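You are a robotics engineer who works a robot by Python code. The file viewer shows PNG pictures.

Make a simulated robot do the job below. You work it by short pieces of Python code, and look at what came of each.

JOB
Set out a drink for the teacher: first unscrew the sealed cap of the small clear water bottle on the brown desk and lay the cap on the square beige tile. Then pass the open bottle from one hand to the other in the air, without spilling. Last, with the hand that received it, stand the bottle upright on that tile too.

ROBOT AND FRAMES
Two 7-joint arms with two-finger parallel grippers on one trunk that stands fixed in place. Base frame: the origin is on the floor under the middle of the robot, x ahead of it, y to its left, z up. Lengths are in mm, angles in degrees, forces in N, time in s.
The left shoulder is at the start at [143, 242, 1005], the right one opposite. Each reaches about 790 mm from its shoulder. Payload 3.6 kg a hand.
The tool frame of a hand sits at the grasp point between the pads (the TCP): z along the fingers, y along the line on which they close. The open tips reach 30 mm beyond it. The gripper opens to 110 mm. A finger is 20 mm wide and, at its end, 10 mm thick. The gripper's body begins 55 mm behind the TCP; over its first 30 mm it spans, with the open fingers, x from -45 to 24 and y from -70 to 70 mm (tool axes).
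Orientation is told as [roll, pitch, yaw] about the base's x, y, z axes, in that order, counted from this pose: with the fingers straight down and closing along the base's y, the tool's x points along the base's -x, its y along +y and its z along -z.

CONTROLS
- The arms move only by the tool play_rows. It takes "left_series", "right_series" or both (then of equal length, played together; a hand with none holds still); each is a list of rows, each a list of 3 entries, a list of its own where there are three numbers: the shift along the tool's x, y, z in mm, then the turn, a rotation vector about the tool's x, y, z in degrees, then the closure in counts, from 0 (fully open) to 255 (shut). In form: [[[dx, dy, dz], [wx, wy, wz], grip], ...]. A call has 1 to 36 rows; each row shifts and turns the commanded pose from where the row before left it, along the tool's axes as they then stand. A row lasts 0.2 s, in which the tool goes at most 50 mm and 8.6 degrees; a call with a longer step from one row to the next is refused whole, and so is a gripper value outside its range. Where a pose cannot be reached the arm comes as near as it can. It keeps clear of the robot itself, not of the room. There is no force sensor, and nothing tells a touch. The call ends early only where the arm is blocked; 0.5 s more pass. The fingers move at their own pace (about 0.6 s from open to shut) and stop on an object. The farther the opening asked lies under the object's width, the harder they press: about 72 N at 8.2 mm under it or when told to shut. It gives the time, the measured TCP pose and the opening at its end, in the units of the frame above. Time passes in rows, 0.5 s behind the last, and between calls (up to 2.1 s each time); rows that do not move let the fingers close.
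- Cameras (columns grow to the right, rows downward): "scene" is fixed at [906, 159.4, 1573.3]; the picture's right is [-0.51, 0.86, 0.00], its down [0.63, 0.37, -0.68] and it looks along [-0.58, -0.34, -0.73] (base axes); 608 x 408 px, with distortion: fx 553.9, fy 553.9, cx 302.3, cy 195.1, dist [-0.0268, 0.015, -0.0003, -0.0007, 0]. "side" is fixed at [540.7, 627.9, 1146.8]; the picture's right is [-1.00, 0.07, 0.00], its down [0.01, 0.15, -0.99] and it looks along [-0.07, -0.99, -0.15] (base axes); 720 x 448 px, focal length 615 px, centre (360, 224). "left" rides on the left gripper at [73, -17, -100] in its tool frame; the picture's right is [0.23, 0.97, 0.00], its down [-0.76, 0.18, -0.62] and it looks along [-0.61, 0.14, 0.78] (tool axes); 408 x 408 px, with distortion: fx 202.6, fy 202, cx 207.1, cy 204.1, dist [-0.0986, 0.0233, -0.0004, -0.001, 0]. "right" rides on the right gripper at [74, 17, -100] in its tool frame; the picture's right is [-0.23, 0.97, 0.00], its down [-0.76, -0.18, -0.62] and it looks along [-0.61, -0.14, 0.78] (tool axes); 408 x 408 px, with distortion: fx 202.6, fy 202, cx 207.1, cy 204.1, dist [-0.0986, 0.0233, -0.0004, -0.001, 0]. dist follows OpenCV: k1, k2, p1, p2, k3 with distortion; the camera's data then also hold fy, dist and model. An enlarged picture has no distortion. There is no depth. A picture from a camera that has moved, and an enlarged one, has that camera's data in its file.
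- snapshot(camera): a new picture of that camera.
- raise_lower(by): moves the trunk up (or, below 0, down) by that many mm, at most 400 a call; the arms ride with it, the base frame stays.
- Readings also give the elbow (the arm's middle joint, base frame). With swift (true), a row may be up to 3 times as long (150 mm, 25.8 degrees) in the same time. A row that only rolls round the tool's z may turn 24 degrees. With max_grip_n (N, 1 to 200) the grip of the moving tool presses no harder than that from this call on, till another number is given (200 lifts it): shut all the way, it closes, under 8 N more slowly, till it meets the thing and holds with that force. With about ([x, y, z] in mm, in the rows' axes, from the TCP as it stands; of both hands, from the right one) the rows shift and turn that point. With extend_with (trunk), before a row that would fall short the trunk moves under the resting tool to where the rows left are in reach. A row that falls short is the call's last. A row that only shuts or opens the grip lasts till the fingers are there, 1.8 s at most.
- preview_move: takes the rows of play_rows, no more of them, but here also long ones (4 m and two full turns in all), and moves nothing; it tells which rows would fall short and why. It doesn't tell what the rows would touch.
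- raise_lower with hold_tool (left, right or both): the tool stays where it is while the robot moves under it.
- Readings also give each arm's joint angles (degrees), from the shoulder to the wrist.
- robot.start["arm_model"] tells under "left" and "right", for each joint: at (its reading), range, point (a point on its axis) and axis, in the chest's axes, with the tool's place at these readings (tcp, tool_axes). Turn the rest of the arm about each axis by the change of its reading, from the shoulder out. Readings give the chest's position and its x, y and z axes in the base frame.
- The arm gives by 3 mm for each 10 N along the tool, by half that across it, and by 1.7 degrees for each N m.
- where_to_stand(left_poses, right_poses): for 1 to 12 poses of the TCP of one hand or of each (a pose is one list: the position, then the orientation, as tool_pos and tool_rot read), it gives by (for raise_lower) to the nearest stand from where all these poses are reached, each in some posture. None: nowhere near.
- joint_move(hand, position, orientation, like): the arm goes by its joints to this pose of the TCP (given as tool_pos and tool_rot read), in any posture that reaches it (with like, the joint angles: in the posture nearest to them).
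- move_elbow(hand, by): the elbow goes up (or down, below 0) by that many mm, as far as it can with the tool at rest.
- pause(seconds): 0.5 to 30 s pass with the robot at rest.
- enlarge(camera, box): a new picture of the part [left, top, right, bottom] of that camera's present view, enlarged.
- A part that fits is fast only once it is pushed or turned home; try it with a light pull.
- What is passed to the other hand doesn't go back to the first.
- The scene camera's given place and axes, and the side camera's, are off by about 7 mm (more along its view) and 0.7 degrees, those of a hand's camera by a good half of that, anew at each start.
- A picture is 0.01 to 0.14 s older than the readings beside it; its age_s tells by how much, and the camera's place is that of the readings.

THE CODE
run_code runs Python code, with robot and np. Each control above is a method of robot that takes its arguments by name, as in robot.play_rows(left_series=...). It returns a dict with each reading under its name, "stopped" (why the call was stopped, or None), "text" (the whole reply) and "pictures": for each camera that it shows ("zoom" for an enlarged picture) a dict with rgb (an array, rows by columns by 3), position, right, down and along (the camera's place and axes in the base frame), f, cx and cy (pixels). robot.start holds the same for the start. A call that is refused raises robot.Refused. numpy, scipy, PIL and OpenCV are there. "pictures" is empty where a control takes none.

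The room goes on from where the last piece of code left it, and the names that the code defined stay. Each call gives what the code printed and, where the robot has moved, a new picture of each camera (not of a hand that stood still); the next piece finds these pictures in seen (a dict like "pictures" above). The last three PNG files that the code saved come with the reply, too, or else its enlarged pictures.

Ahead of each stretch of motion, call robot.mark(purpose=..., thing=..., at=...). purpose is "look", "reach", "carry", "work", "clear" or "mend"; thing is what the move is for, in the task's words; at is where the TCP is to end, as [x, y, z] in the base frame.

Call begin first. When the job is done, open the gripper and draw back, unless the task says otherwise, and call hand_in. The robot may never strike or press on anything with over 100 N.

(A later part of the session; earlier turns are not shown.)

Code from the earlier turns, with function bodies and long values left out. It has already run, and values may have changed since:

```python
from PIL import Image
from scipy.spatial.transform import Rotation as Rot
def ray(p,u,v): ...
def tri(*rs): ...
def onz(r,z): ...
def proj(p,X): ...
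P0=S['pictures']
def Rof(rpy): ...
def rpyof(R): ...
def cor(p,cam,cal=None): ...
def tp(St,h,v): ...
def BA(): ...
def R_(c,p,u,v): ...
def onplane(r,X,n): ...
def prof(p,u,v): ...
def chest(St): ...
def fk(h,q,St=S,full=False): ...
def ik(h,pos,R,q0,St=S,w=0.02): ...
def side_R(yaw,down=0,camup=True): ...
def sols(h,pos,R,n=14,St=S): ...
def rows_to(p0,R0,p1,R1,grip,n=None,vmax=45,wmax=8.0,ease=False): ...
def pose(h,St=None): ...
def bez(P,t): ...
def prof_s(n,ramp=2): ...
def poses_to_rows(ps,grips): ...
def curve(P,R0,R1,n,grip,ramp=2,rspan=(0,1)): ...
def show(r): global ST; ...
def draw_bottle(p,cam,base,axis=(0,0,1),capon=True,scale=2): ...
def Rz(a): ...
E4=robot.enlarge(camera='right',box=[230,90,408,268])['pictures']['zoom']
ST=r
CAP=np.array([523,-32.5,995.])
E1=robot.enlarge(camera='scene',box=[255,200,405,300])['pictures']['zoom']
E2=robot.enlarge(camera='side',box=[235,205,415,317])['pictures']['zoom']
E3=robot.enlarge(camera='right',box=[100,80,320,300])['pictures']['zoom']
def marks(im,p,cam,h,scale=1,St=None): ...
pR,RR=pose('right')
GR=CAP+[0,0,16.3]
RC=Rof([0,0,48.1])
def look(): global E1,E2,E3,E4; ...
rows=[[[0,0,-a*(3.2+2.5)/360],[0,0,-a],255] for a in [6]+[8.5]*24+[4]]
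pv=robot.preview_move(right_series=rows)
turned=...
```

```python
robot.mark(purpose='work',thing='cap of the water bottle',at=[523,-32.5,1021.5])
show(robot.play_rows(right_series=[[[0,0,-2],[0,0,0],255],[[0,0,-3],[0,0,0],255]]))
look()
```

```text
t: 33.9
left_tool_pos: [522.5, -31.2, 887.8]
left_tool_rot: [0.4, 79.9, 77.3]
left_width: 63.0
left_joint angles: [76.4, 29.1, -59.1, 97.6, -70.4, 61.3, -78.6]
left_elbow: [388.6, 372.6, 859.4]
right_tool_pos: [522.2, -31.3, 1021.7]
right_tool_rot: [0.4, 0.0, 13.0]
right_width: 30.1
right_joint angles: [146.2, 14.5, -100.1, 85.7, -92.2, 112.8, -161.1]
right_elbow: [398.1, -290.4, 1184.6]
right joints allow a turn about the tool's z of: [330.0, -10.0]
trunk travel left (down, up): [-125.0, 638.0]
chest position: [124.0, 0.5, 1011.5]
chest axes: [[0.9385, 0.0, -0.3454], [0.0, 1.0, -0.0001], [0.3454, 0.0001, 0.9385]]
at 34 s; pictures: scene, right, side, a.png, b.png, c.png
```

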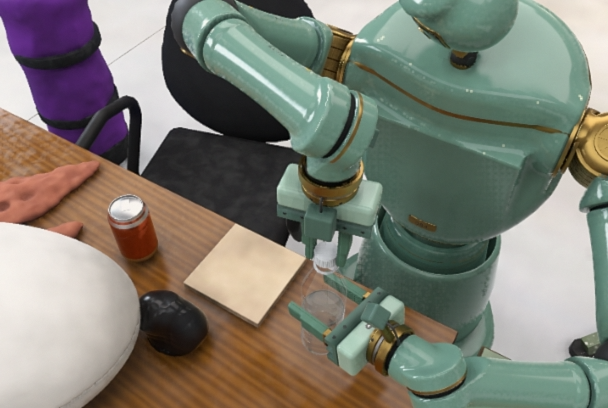

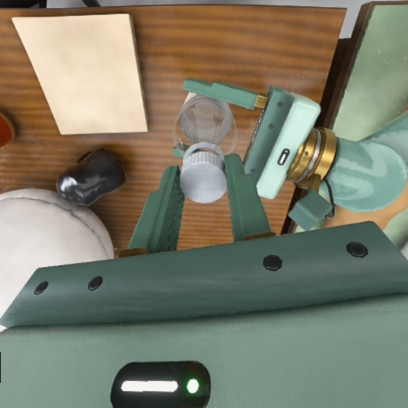

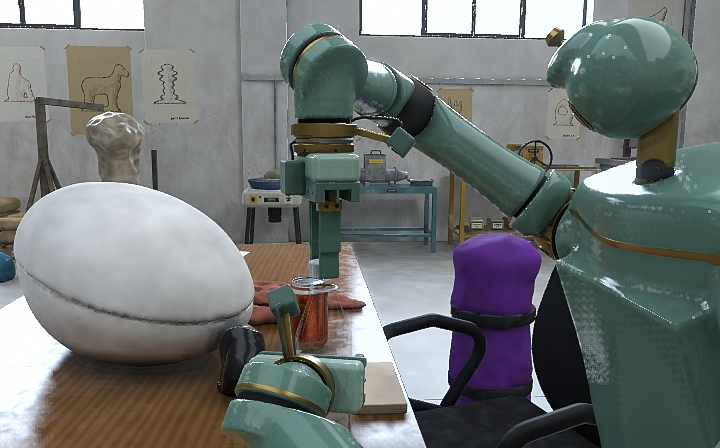

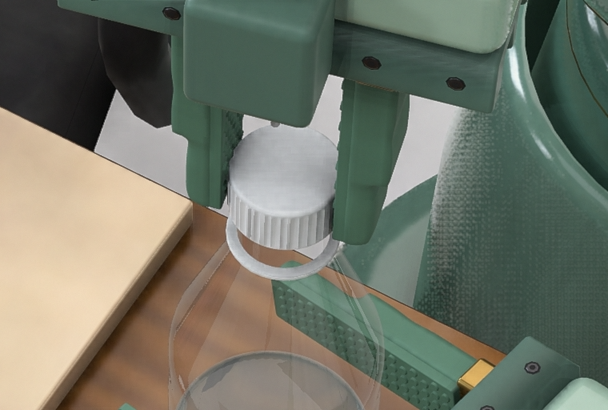

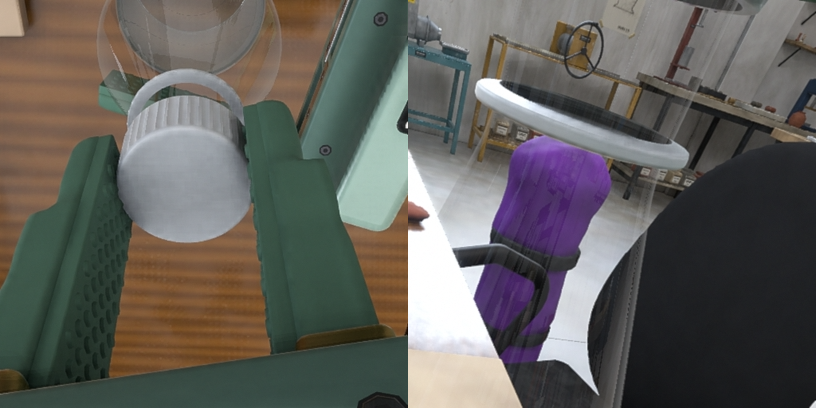

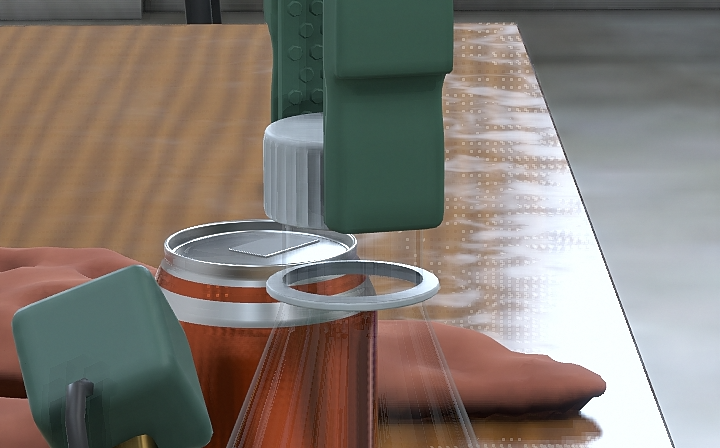

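```python
pR,RR=pose('right')
TILE=792.3
CT=np.array([520,-236,TILE+32.3+0.5])
p1=pR+[0,0,12];RT=Rof([0,0,-75])
p2=CT+[0,0,9]
rows=poses_to_rows([(pR,RR),(p1,RR)],[255])
rows+=curve([p1,p1+[0,0,50],np.r_[CT[:2],1030],np.r_[CT[:2],900],p2],RR,RT,14,255,ramp=1,rspan=(0.05,0.95))
rows+=poses_to_rows([(p2,RT),(CT+[0,0,3],RT),(CT,RT)],[255,255])
pv=robot.preview_move(right_series=rows);print(pv['text'])
if pv['text'].startswith('every'):
    robot.mark(purpose='carry',thing='cap of the water bottle',at=[float(x) for x in CT])
    show(robot.play_rows(right_series=rows))
E1=robot.enlarge(camera='scene',box=[165,215,315,315])['pictures']['zoom']
E2=robot.enlarge(camera='side',box=[270,330,400,411])['pictures']['zoom']
E4=robot.enlarge(camera='left',box=[130,90,270,230])['pictures']['zoom']
```

```text
rows 14 max step 32.2 7.5
every row is in reach
t: 37.6
left_tool_pos: [522.5, -31.1, 887.9]
left_tool_rot: [0.6, 79.8, 77.4]
left_width: 63.0
left_joint angles: [76.9, 29.3, -59.0, 98.2, -70.5, 61.1, -77.8]
left_elbow: [387.6, 371.6, 857.7]
right_tool_pos: [522.4, -237.5, 825.2]
right_tool_rot: [-0.2, -0.3, -74.7]
right_width: 30.1
right_joint angles: [130.3, 50.7, -112.2, 113.5, -109.9, 95.2, -74.4]
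right_elbow: [354.2, -467.2, 1064.8]
right joints allow a turn about the tool's z of: [280.0, -100.0]
trunk travel left (down, up): [-125.0, 638.0]
chest position: [126.7, 0.9, 1008.9]
chest axes: [[0.9369, 0.0, -0.3495], [0.0, 1.0, 0.0], [0.3495, 0.0, 0.9369]]
at 38 s; pictures: scene, right, side, 094_zoom.png, 095_zoom.png, 096_zoom.png
```

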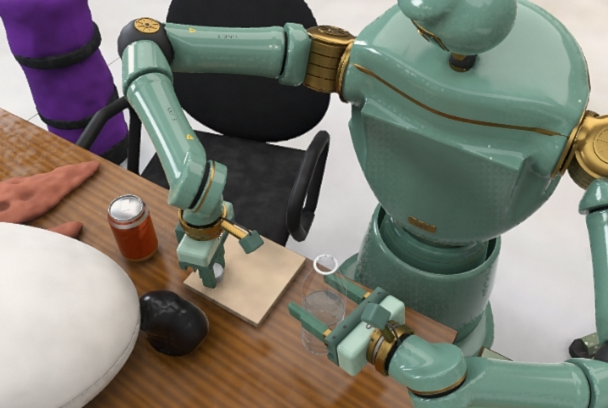

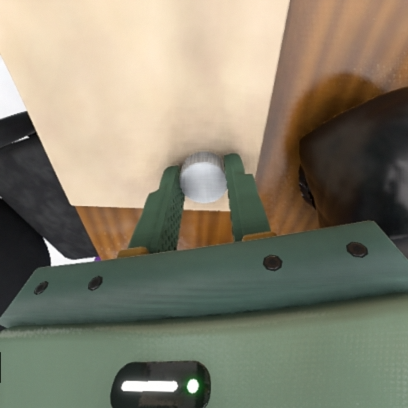

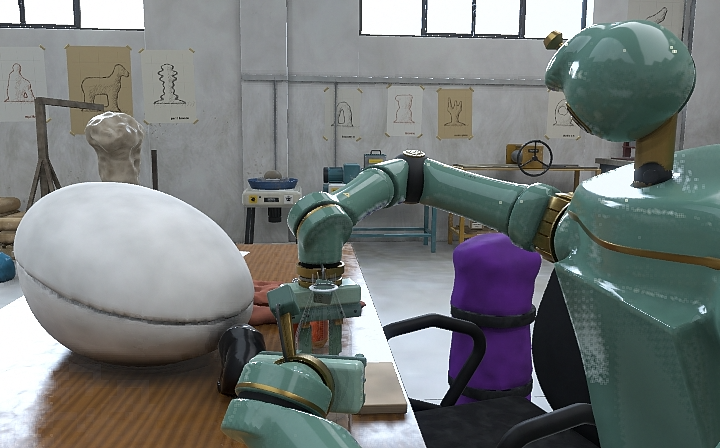

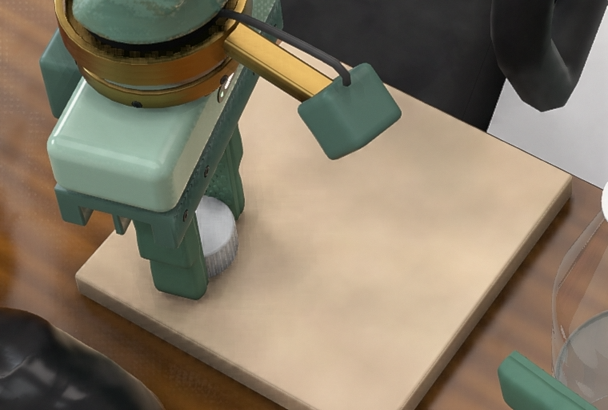

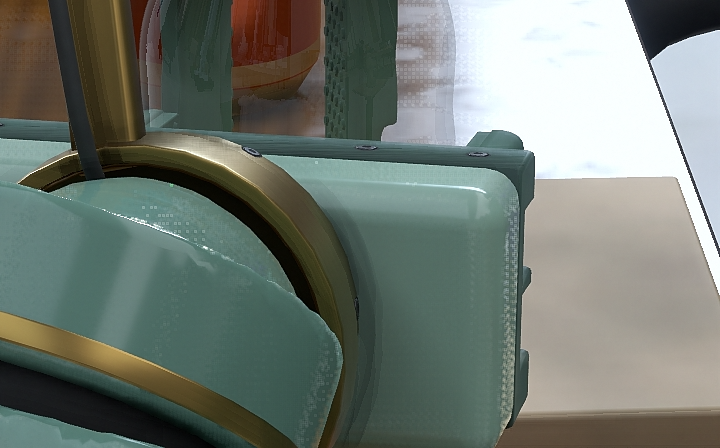

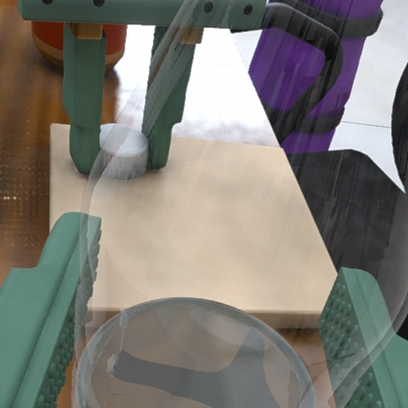

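```python
pR,RR=pose('right');pL,RLm=pose('left')
E4_0=robot.enlarge(camera='left',box=[190,0,350,160])['pictures']['zoom']
rr=[[[0,0,0.7],[0,0,0],255],[[0,0,0],[0,0,0],130]]+[[[0,0,-d],[0,0,0],g] for d,g in[(8,130),(16,125),(20,110),(16,90)]]
up=RLm.T@np.array([0,0,1.])
ll=[[[float(x) for x in up*d],[0,0,0],255] for d in[0,0,2,4,5,4]]
robot.mark(purpose='clear',thing='cap of the water bottle',at=[float(x) for x in pR+[0,0,60]])
show(robot.play_rows(right_series=rr,left_series=ll))
E1=robot.enlarge(camera='scene',box=[175,225,395,372])['pictures']['zoom']
E4=robot.enlarge(camera='left',box=[190,0,350,160])['pictures']['zoom']
Image.fromarray(E1['rgb']).save('a.png');Image.fromarray(np.hstack([E4_0['rgb'],E4['rgb']])).save('b.png')
```

```text
t: 39.6
left_tool_pos: [523.0, -31.2, 901.2]
left_tool_rot: [1.1, 79.9, 78.1]
left_width: 63.0
left_joint angles: [78.4, 29.4, -58.5, 98.8, -70.4, 61.2, -75.7]
left_elbow: [393.7, 373.1, 864.8]
right_tool_pos: [521.8, -236.6, 886.5]
right_tool_rot: [0.1, -0.1, -74.7]
right_width: 71.2
right_joint angles: [137.4, 50.5, -109.7, 112.2, -106.2, 102.9, -79.2]
right_elbow: [346.9, -463.1, 1093.4]
left joints allow a turn about the tool's z of: [90.0, -330.0]
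right joints allow a turn about the tool's z of: [280.0, -90.0]
trunk travel left (down, up): [-125.0, 638.0]
chest position: [127.1, 0.8, 1008.8]
chest axes: [[0.9368, 0.0, -0.35], [0.0, 1.0, 0.0001], [0.35, -0.0001, 0.9368]]
at 40 s; pictures: scene, right, left, side, a.png, b.png
```

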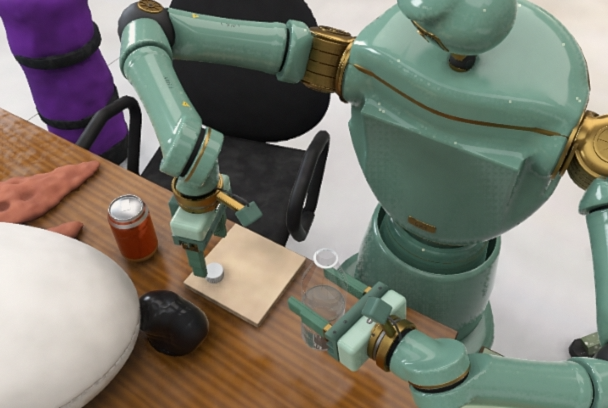

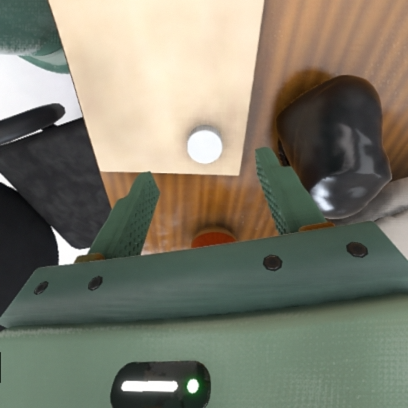

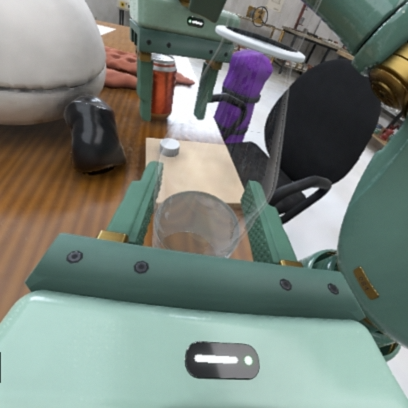

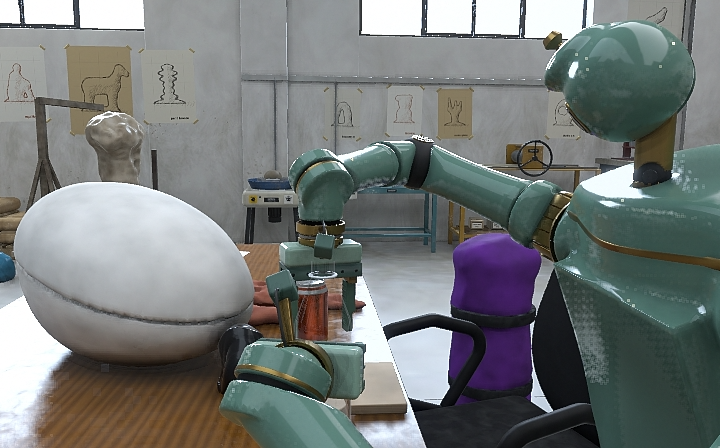

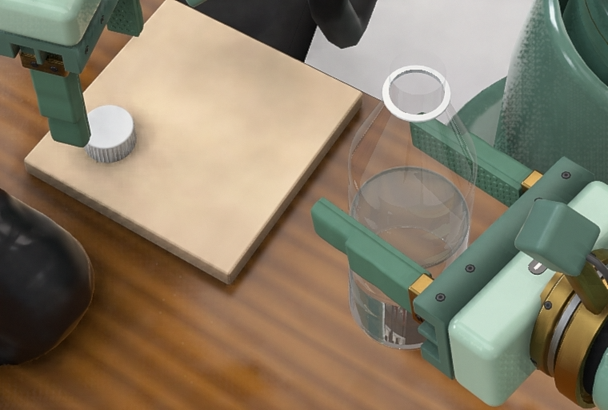

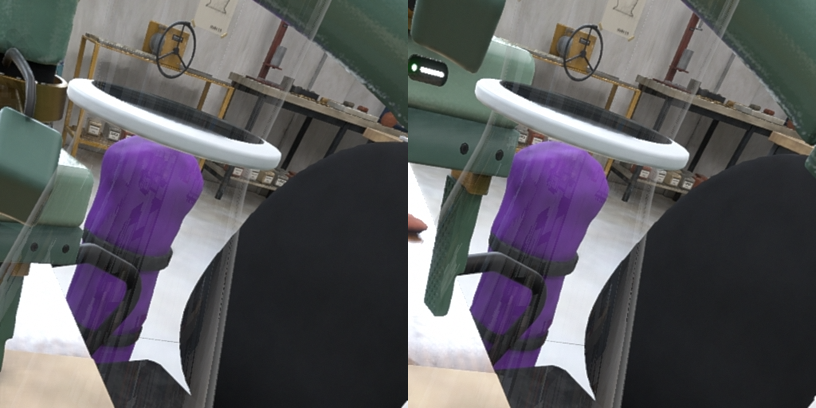

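```python
pR,RR=pose('right');pL,RLm=pose('left')
YR=62;RS=side_R(YR,5);fw=np.array([np.cos(np.radians(YR)),np.sin(np.radians(YR)),0])
BOT=np.array([523,-32.5,840.]);GR=BOT+[0,0,66]
pre=GR-fw*95+[0,0,3]
print(np.degrees(np.linalg.norm(Rot.from_matrix(RR.T@RS).as_rotvec())))
rr=curve([pR,pR+[-15,10,45],pre-fw*55+[0,0,15],pre],RR,RS,15,(90,25),ramp=1,rspan=(0,0.95))
def run_rows(p,R,rows):
    out=[]
    for d,w,g in rows:
        p=p+R@np.array(d);R=R@Rot.from_rotvec(np.radians(w)).as_matrix();out.append((p,R,g))
    return out
def hand_pts(p,R,g):
    w=55*(1-g/255)
    P=[[x,s*y,z] for x in(-10,10) for s in(-1,1) for y in(w,w+13) for z in(30,0,-30,-55)]
    P+=[[x,y,z] for x in(-45,24) for y in(-72,0,72) for z in(-55,-85,-110)]
    P+=[[73+a,17+b,-100+c] for a in(-20,20) for b in(-20,20) for c in(-25,15)]
    P+=[[55*np.cos(t),55*np.sin(t),z] for t in np.arange(8)*np.pi/4 for z in(-140,-200)]
    return p+np.array(P)@R.T
def cyl(P,c,r,z1):
    return np.hypot(np.maximum(np.linalg.norm(P[:,:2]-c,axis=1)-r,0),np.maximum(P[:,2]-z1,0)).min()
def report(p,R,rows,q):
    for p,R,g in run_rows(p,R,rows):
        P=hand_pts(p,R,g);q,e=ik('right',p,R,q,ST)
        print(p.round(),'low',P[:,2].min().round(),'cap',cyl(P,[521,-237],16,808).round(),'black',cyl(P,[632,-228],55,865).round(),'can',cyl(P,[539,-390],34,895).round(),'bot',cyl(P,BOT[:2],32,1060).round(),q.round(),round(e,1),fk('right',q,ST,True)[2][3].round())
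report(pR,RR,rr,ST['right_joint angles'])
up=RLm.T@np.array([0,0,1.])
ll=[[[float(x) for x in up*d],[0,0,0],255] for d in[3,6,8,8,8,6,4,2]+[0]*7]
print(robot.preview_move(right_series=rr,left_series=ll)['text'])
```

```text
93.53903577063436
rows 15 max step 11.6 7.0
[ 520. -235.  891.] low 860.0 cap 56.0 black 7.0 can 89.0 bot 77.0 [ 137.   53. -108.  113. -104.  101.  -78.] 0.0 [ 338. -472. 1088.]
[ 516. -232.  899.] low 865.0 cap 62.0 black 11.0 can 89.0 bot 85.0 [ 136.   57. -105.  114. -101.   98.  -76.] 0.0 [ 325. -486. 1078.]
[ 511. -227.  906.] low 870.0 cap 69.0 black 20.0 can 90.0 bot 92.0 [ 134.   60. -102.  116.  -97.   93.  -72.] 0.0 [ 313. -497. 1068.]
[ 505. -220.  911.] low 874.0 cap 77.0 black 28.0 can 93.0 bot 99.0 [132.  64. -99. 118. -93.  88. -69.] 0.0 [ 299. -508. 1058.]
[ 499. -213.  915.] low 877.0 cap 84.0 black 36.0 can 97.0 bot 107.0 [130.  67. -97. 121. -89.  81. -65.] 0.0 [ 286. -517. 1048.]
[ 493. -205.  918.] low 880.0 cap 90.0 black 44.0 can 97.0 bot 114.0 [128.  70. -96. 123. -85.  74. -61.] 0.0 [ 273. -525. 1039.]
[ 487. -196.  920.] low 883.0 cap 96.0 black 51.0 can 94.0 bot 109.0 [125.  73. -95. 126. -82.  66. -57.] 0.0 [ 259. -531. 1030.]
[ 482. -186.  921.] low 885.0 cap 101.0 black 59.0 can 89.0 bot 100.0 [123.  76. -94. 129. -79.  57. -53.] 0.0 [ 247. -536. 1022.]
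[ 478. -176.  920.] low 887.0 cap 107.0 black 65.0 can 83.0 bot 92.0 [120.  78. -94. 132. -76.  47. -49.] 0.0 [ 237. -540. 1015.]
[ 474. -165.  920.] low 890.0 cap 108.0 black 71.0 can 79.0 bot 84.0 [117.  80. -95. 135. -73.  37. -45.] 0.0 [ 230. -543. 1009.]
[ 472. -154.  918.] low 891.0 cap 97.0 black 71.0 can 79.0 bot 75.0 [114.  80. -96. 138. -72.  26. -42.] 0.0 [ 226. -544. 1004.]
[ 472. -143.  916.] low 883.0 cap 85.0 black 69.0 can 86.0 bot 68.0 [110.  80. -98. 139. -71.  14. -38.] 0.0 [ 228. -543.  998.]
[ 473. -132.  914.] low 876.0 cap 73.0 black 68.0 can 98.0 bot 61.0 [ 110.   78. -103.  141.  -70.    2.  -34.] 0.0 [ 236. -541.  995.]
[ 476. -122.  911.] low 868.0 cap 64.0 black 67.0 can 99.0 bot 53.0 [ 108.   76. -106.  141.  -65.   -9.  -35.] 0.0 [ 250. -536.  990.]
[ 478. -116.  909.] low 866.0 cap 64.0 black 66.0 can 99.0 bot 49.0 [ 110.   74. -109.  140.  -61.  -10.  -38.] 0.0 [ 258. -533.  992.]
every row is in reach
at 40 s; pictures: scene, side
```

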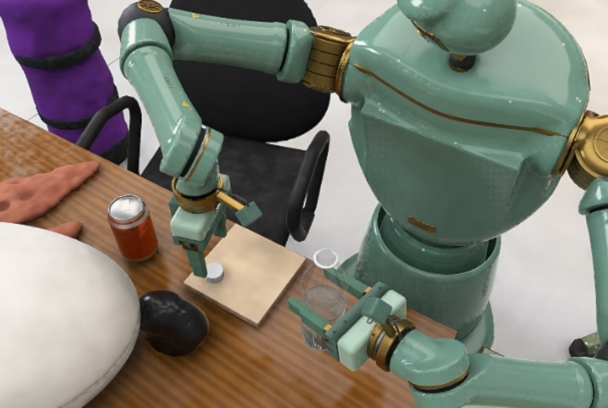

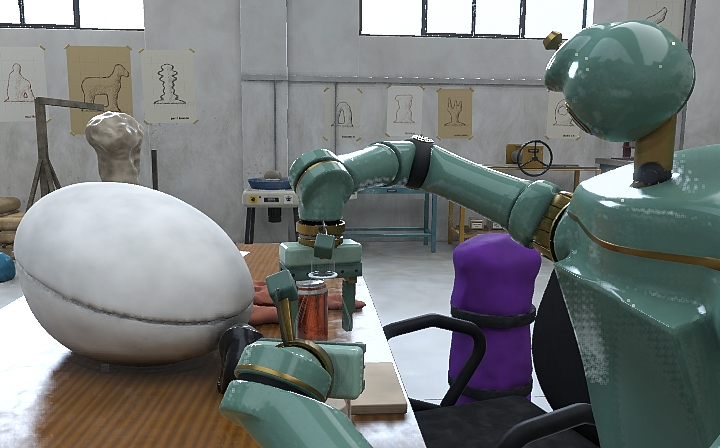

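```python
sc=seen['scene'];lf=robot.snapshot(camera='left')['pictures']['left']
print('seat corners',tri(R_('scene',sc,174,128),R_('side',P0['side'],548,367)))
for z in(480,520): print(z,[onz(R_('scene',P0['scene'],u,v),z).round() for u,v in[(174,128),(300,150)]],[onz(R_('right',P0['right'],u,v),z).round() for u,v in[(4,38),(93,127),(180,60)]])
print('back left edge',tri(R_('scene',P0['scene'],162,55),R_('side',P0['side'],532,330),R_('left',lf,266,135)))
print('back ray side',[ (lambda o,d:(o+d*t).round())(*R_('side',P0['side'],552,275)) for t in(1100,1250,1400)])
print('back top ray left',[ (lambda o,d:(o+d*t).round())(*R_('left',lf,335,57)) for t in(700,850,1000)])
```

```text
seat corners (array([ -15.02, -794.16,  535.41]), array([50.44, 50.44]))
480 [array([   4., -823.,  480.]), array([-108., -450.,  480.])] [array([  88., -807.,  480.]), array([ 409., -681.,  480.]), array([ 284., -292.,  480.])]
520 [array([  37., -787.,  520.]), array([ -71., -427.,  520.])] [array([  99., -775.,  520.]), array([ 402., -655.,  520.]), array([ 284., -287.,  520.])]
back left edge (array([ -77.98, -899.1 ,  590.87]), array([60.29, 37.19, 87.54]))
back ray side [array([ 126., -361.,  906.]), array([  70., -496.,  872.]), array([  14., -631.,  839.])]
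back top ray left [array([ 100., -483.,  964.]), array([   1., -596.,  957.]), array([ -97., -709.,  950.])]
at 40 s; pictures: none, as the robot has not moved
```

```python
pR,RR=pose('right');pL,RLm=pose('left')
dL=np.array([24,6,45.])
BOT=np.array([523,-32.5,795.])+dL;GR=BOT+[0,0,66]
pre=GR-fw*92+[0,0,3]
rr=curve([pR,pR+[-18,10,45],pre-fw*55+[0,0,15],pre],RR,RS,15,90,ramp=1,rspan=(0,0.95))
for i,r_ in enumerate(rr): r_[2]=int(np.interp(i,[3,11],[90,25]))
ll=curve([pL,pL+[0,0,30],pL+dL],RLm,RLm,10,255,ramp=3)+[[[0,0,0],[0,0,0],255]]*5
report(pR,RR,rr[-1:]*0+rr,ST['right_joint angles'])
pv=robot.preview_move(right_series=rr,left_series=ll);print(pv['text'])
if pv['text'].startswith('every'):
    robot.mark(purpose='reach',thing='open water bottle, to pass it from the left hand to the right',at=[float(x) for x in GR])
    show(robot.play_rows(right_series=rr,left_series=ll))
E1=robot.enlarge(camera='scene',box=[215,215,435,362])['pictures']['zoom']
E3=robot.enlarge(camera='right',box=[70,0,350,280])['pictures']['zoom']
E4=robot.enlarge(camera='left',box=[190,0,350,160])['pictures']['zoom']
Image.fromarray(draw_bottle(E1,'scene',BOT,capon=False)).save('a.png');Image.fromarray(draw_bottle(E3,'right',BOT,capon=False)).save('b.png');Image.fromarray(np.hstack([E4_0['rgb'],E4['rgb']])).save('c.png')
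```

```text
rows 15 max step 12.1 7.0
rows 10 max step 7.6 0.0
[ 520. -235.  891.] low 860.0 cap 56.0 black 7.0 can 89.0 bot 83.0 [ 137.   53. -108.  113. -104.  101.  -78.] 0.0 [ 338. -472. 1088.]
[ 516. -231.  899.] low 865.0 cap 62.0 black 12.0 can 89.0 bot 91.0 [ 136.   57. -105.  114. -101.   98.  -76.] 0.0 [ 326. -485. 1078.]
[ 512. -226.  906.] low 870.0 cap 68.0 black 20.0 can 91.0 bot 98.0 [ 134.   60. -102.  116.  -97.   93.  -72.] 0.0 [ 314. -497. 1068.]
[ 508. -219.  911.] low 874.0 cap 75.0 black 28.0 can 93.0 bot 106.0 [132.  63. -99. 117. -93.  88. -69.] 0.0 [ 302. -506. 1058.]
[ 504. -211.  915.] low 878.0 cap 83.0 black 34.0 can 97.0 bot 112.0 [130.  66. -97. 120. -89.  81. -65.] 0.0 [ 290. -515. 1049.]
[ 501. -202.  918.] low 880.0 cap 91.0 black 41.0 can 101.0 bot 119.0 [127.  69. -95. 122. -85.  74. -61.] 0.0 [ 279. -522. 1040.]
[ 498. -192.  920.] low 883.0 cap 98.0 black 47.0 can 98.0 bot 111.0 [125.  71. -94. 124. -82.  66. -57.] 0.0 [ 269. -527. 1031.]
[ 495. -181.  921.] low 885.0 cap 105.0 black 52.0 can 93.0 bot 101.0 [122.  73. -93. 127. -79.  57. -53.] 0.0 [ 260. -532. 1023.]
[ 494. -170.  920.] low 887.0 cap 111.0 black 57.0 can 85.0 bot 92.0 [119.  75. -93. 129. -76.  47. -49.] 0.0 [ 253. -535. 1016.]
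[ 493. -159.  920.] low 889.0 cap 104.0 black 62.0 can 80.0 bot 83.0 [115.  76. -93. 132. -74.  37. -45.] 0.0 [ 249. -537. 1009.]
[ 493. -147.  918.] low 891.0 cap 97.0 black 55.0 can 81.0 bot 75.0 [112.  76. -94. 134. -72.  26. -41.] 0.0 [ 248. -537. 1003.]
[ 495. -135.  916.] low 883.0 cap 85.0 black 49.0 can 81.0 bot 67.0 [109.  76. -95. 135. -72.  15. -36.] 0.0 [ 251. -536.  996.]
[ 497. -124.  914.] low 876.0 cap 74.0 black 45.0 can 83.0 bot 59.0 [ 109.   74. -101.  136.  -70.    2.  -32.] 0.0 [ 260. -532.  993.]
[ 501. -113.  911.] low 868.0 cap 65.0 black 45.0 can 85.0 bot 51.0 [ 107.   71. -104.  136.  -65.   -8.  -33.] 0.0 [ 273. -527.  988.]
[ 504. -108.  909.] low 866.0 cap 64.0 black 44.0 can 86.0 bot 47.0 [ 109.   69. -106.  135.  -62.  -10.  -35.] 0.0 [ 281. -523.  991.]
every row is in reach
t: 43.0
left_tool_pos: [546.9, -25.2, 944.2]
left_tool_rot: [1.0, 79.9, 78.0]
left_width: 63.0
left_joint angles: [84.2, 28.0, -56.8, 94.0, -69.1, 65.9, -74.9]
left_elbow: [410.2, 368.9, 890.4]
right_tool_pos: [504.3, -108.8, 903.4]
right_tool_rot: [3.1, 84.6, -115.6]
right_width: 99.2
right_joint angles: [115.6, 68.0, -114.4, 135.2, -63.5, -13.7, -31.5]
right_elbow: [283.1, -521.6, 1004.7]
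left joints allow a turn about the tool's z of: [100.0, -320.0]
right joints allow a turn about the tool's z of: [350.0, -160.0]
trunk travel left (down, up): [-125.0, 638.0]
chest position: [126.1, -0.6, 1009.5]
chest axes: [[0.9373, -0.0001, -0.3487], [0.0001, 1.0, 0.0001], [0.3487, -0.0001, 0.9373]]
at 43 s; pictures: scene, right, left, side, a.png, b.png, c.png
```

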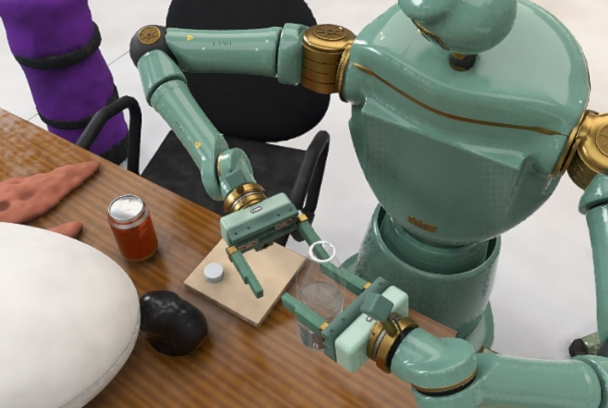

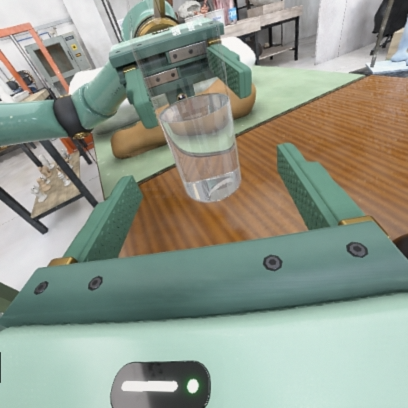

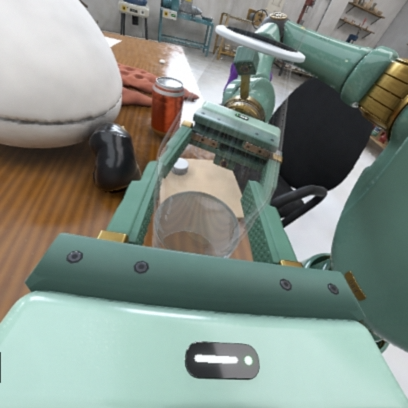

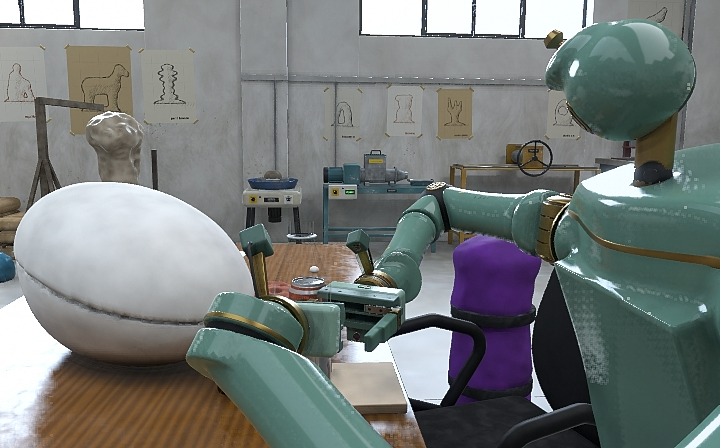

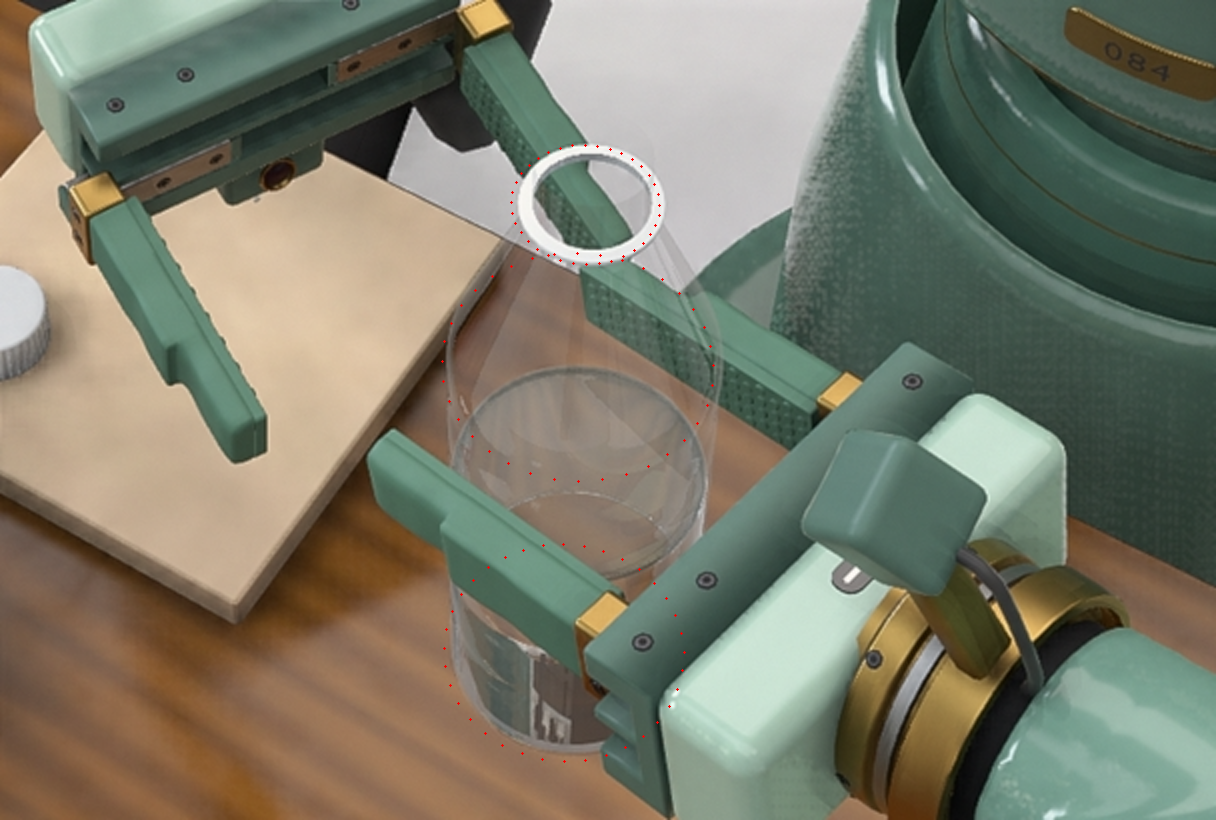

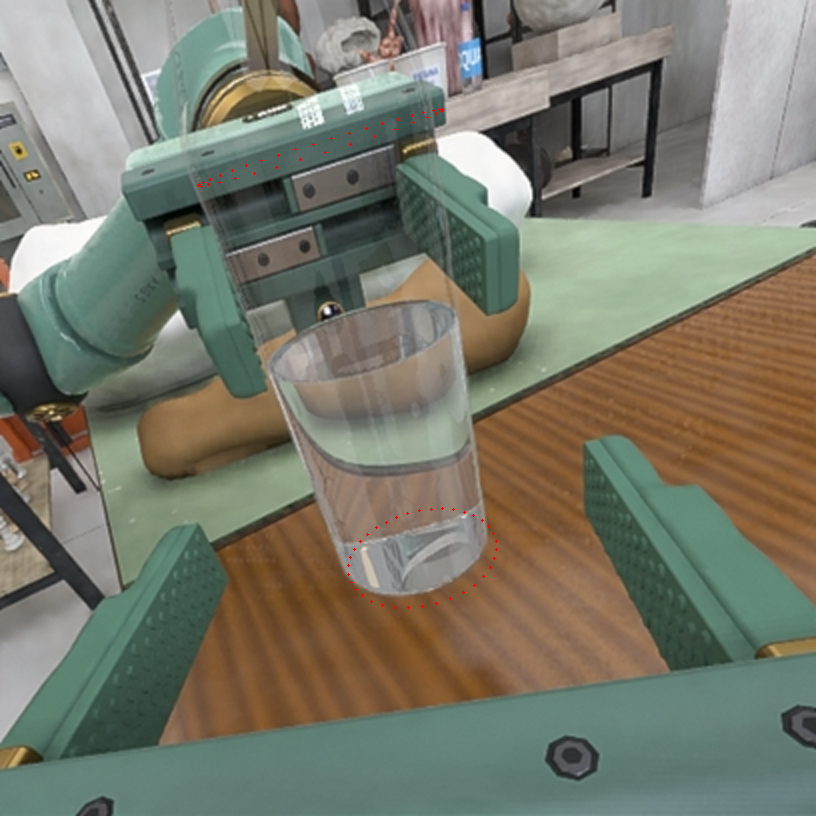

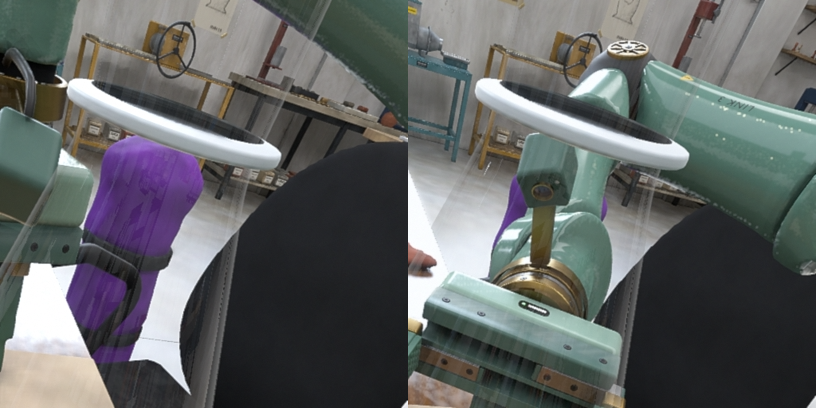

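```python
pR,RR=pose('right');pL,RLm=pose('left')
BOT=np.array([546.7,-26,838.7]);GR=BOT+[0,0,64.5]
rr=curve([pR,GR],RR,RS,6,(25,55),ramp=2)+[[[0,0,0],[0,0,0],55],[[0,0,0],[0,0,0],255]]
pv=robot.preview_move(right_series=rr);print(pv['text'])
if pv['text'].startswith('every'):
    robot.mark(purpose='reach',thing='open water bottle, to pass it from the left hand to the right',at=[float(x) for x in GR])
    show(robot.play_rows(right_series=rr))
E1=robot.enlarge(camera='scene',box=[215,215,435,362])['pictures']['zoom']
E3=robot.enlarge(camera='right',box=[70,0,350,280])['pictures']['zoom']
E4=robot.enlarge(camera='left',box=[90,0,370,280])['pictures']['zoom']
Image.fromarray(draw_bottle(E1,'scene',BOT,capon=False)).save('a.png');Image.fromarray(draw_bottle(E3,'right',BOT,capon=False)).save('b.png');Image.fromarray(draw_bottle(E4,'left',BOT,capon=False)).save('c.png')
```

```text
rows 6 max step 23.3 0.2
every row is in reach
t: 45.5
left_tool_pos: [546.5, -24.8, 944.1]
left_tool_rot: [2.2, 79.8, 79.0]
left_width: 63.0
left_joint angles: [84.3, 28.0, -56.8, 94.0, -69.1, 65.9, -74.8]
left_elbow: [409.5, 369.5, 891.4]
right_tool_pos: [545.9, -25.8, 907.2]
right_tool_rot: [-2.1, 85.2, -119.8]
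right_width: 61.7
right_joint angles: [118.8, 46.9, -116.5, 125.8, -41.6, -25.6, -39.0]
right_elbow: [376.9, -456.9, 1022.9]
right joints allow a turn about the tool's z of: [350.0, -170.0]
trunk travel left (down, up): [-125.0, 638.0]
chest position: [126.1, -0.5, 1009.5]
chest axes: [[0.9373, 0.0, -0.3486], [0.0, 1.0, 0.0], [0.3486, 0.0, 0.9373]]
at 46 s; pictures: scene, right, side, a.png, b.png, c.png
```

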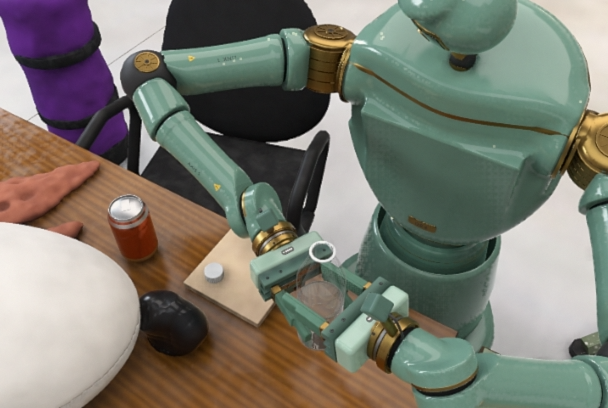

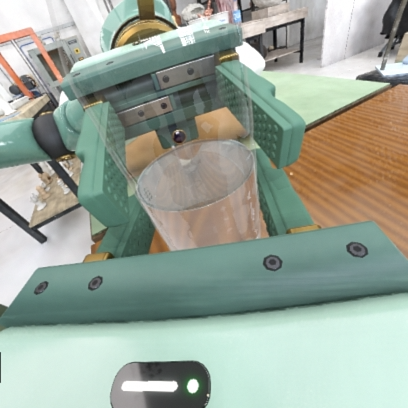

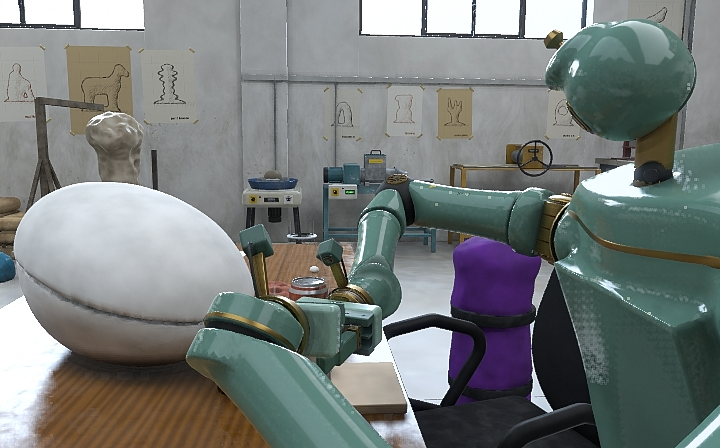

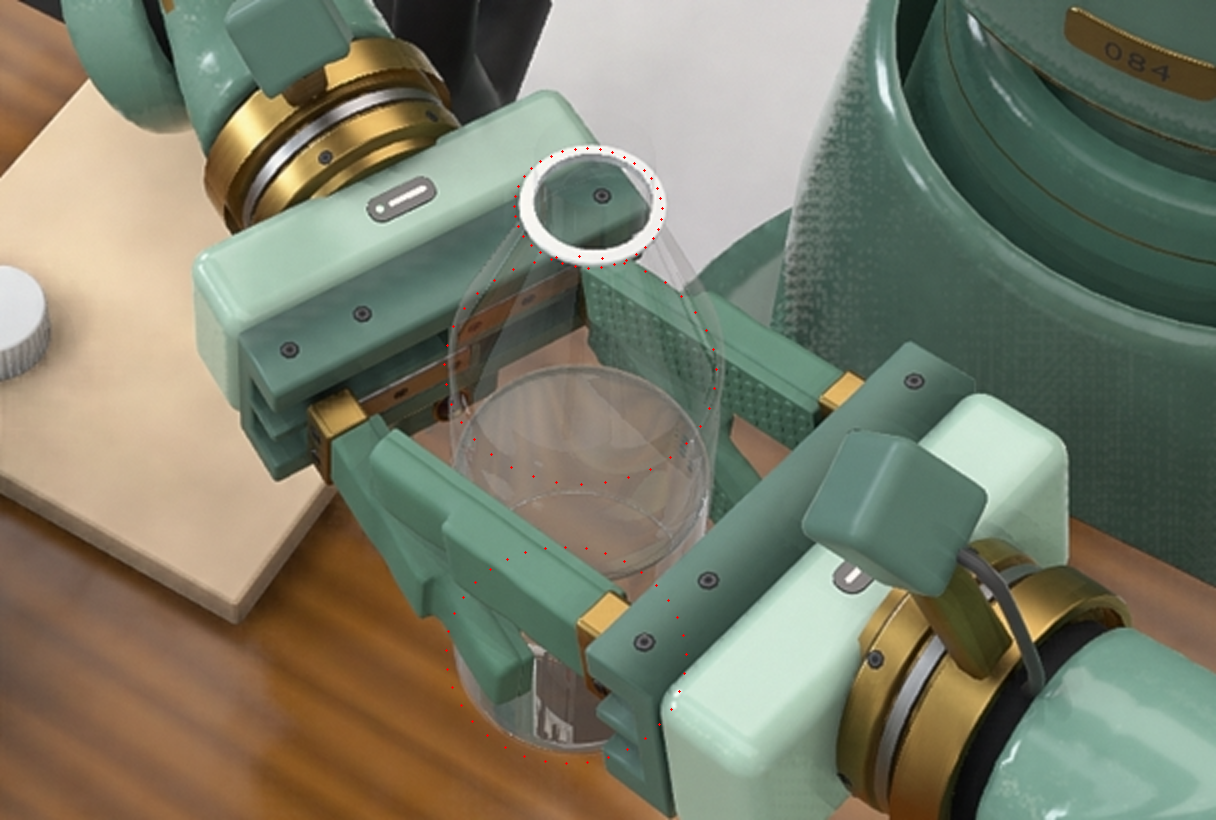

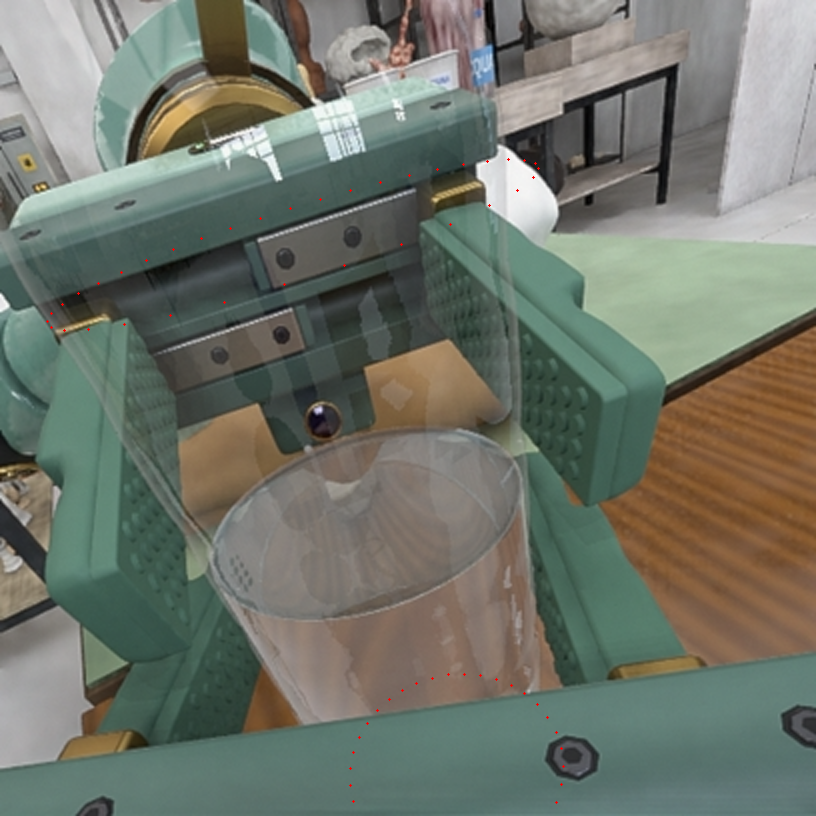

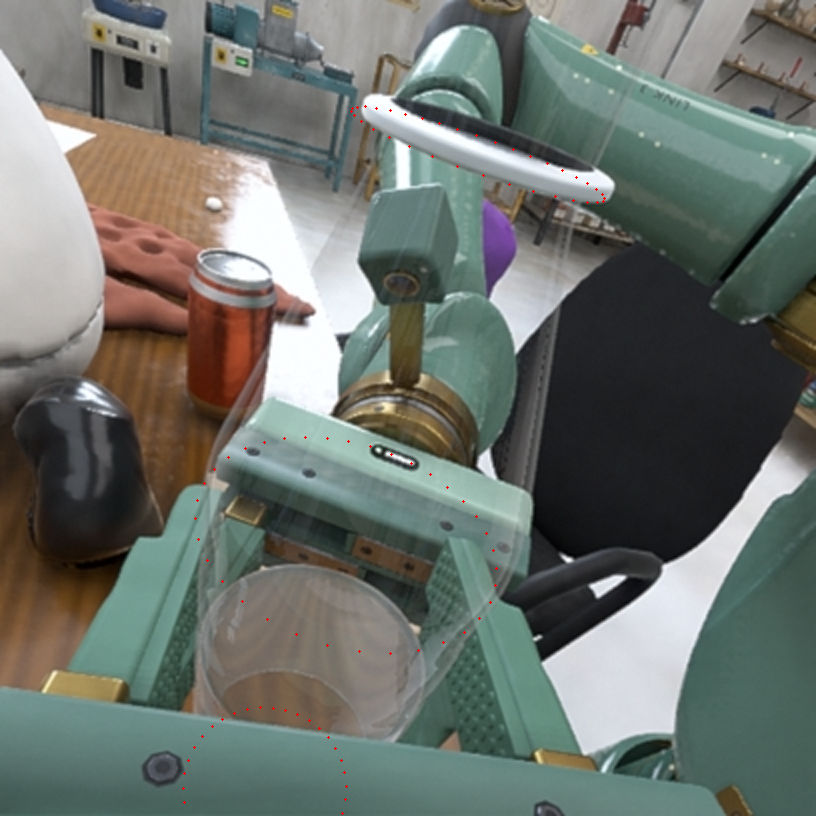

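```python
S7=ST;E3_0=E3
pR,RR=pose('right');pL,RLm=pose('left')
robot.mark(purpose='clear',thing='open water bottle, passed to the right hand',at=[float(x) for x in pL])
show(robot.play_rows(left_series=[[[0,0,0],[0,0,0],255],[[0,0,0],[0,0,0],45]]))
E1=robot.enlarge(camera='scene',box=[215,215,435,362])['pictures']['zoom']
E3=robot.enlarge(camera='right',box=[70,0,350,280])['pictures']['zoom']
E2=robot.enlarge(camera='side',box=[240,205,380,292])['pictures']['zoom']
Image.fromarray(draw_bottle(E1,'scene',BOT,capon=False)).save('a.png');Image.fromarray(np.hstack([E3_0['rgb'],E3['rgb']])).save('b.png');Image.fromarray(draw_bottle(E2,'side',BOT,capon=False,scale=1)).save('c.png')
```

```text
t: 46.8
left_tool_pos: [544.8, -26.1, 944.9]
left_tool_rot: [2.5, 79.8, 79.4]
left_width: 90.8
left_joint angles: [84.2, 27.8, -56.9, 93.9, -69.1, 65.9, -74.8]
left_elbow: [409.4, 366.4, 891.5]
right_tool_pos: [544.6, -24.4, 905.8]
right_tool_rot: [-2.1, 85.1, -120.0]
right_width: 61.5
right_joint angles: [118.8, 46.8, -116.5, 125.8, -41.5, -25.7, -39.1]
right_elbow: [373.2, -449.6, 1023.6]
left joints allow a turn about the tool's z of: [100.0, -320.0]
trunk travel left (down, up): [-125.0, 638.0]
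chest position: [126.0, -0.6, 1009.5]
chest axes: [[0.9373, 0.0, -0.3486], [0.0, 1.0, 0.0001], [0.3486, -0.0001, 0.9373]]
at 47 s; pictures: scene, left, side, a.png, b.png, c.png
```

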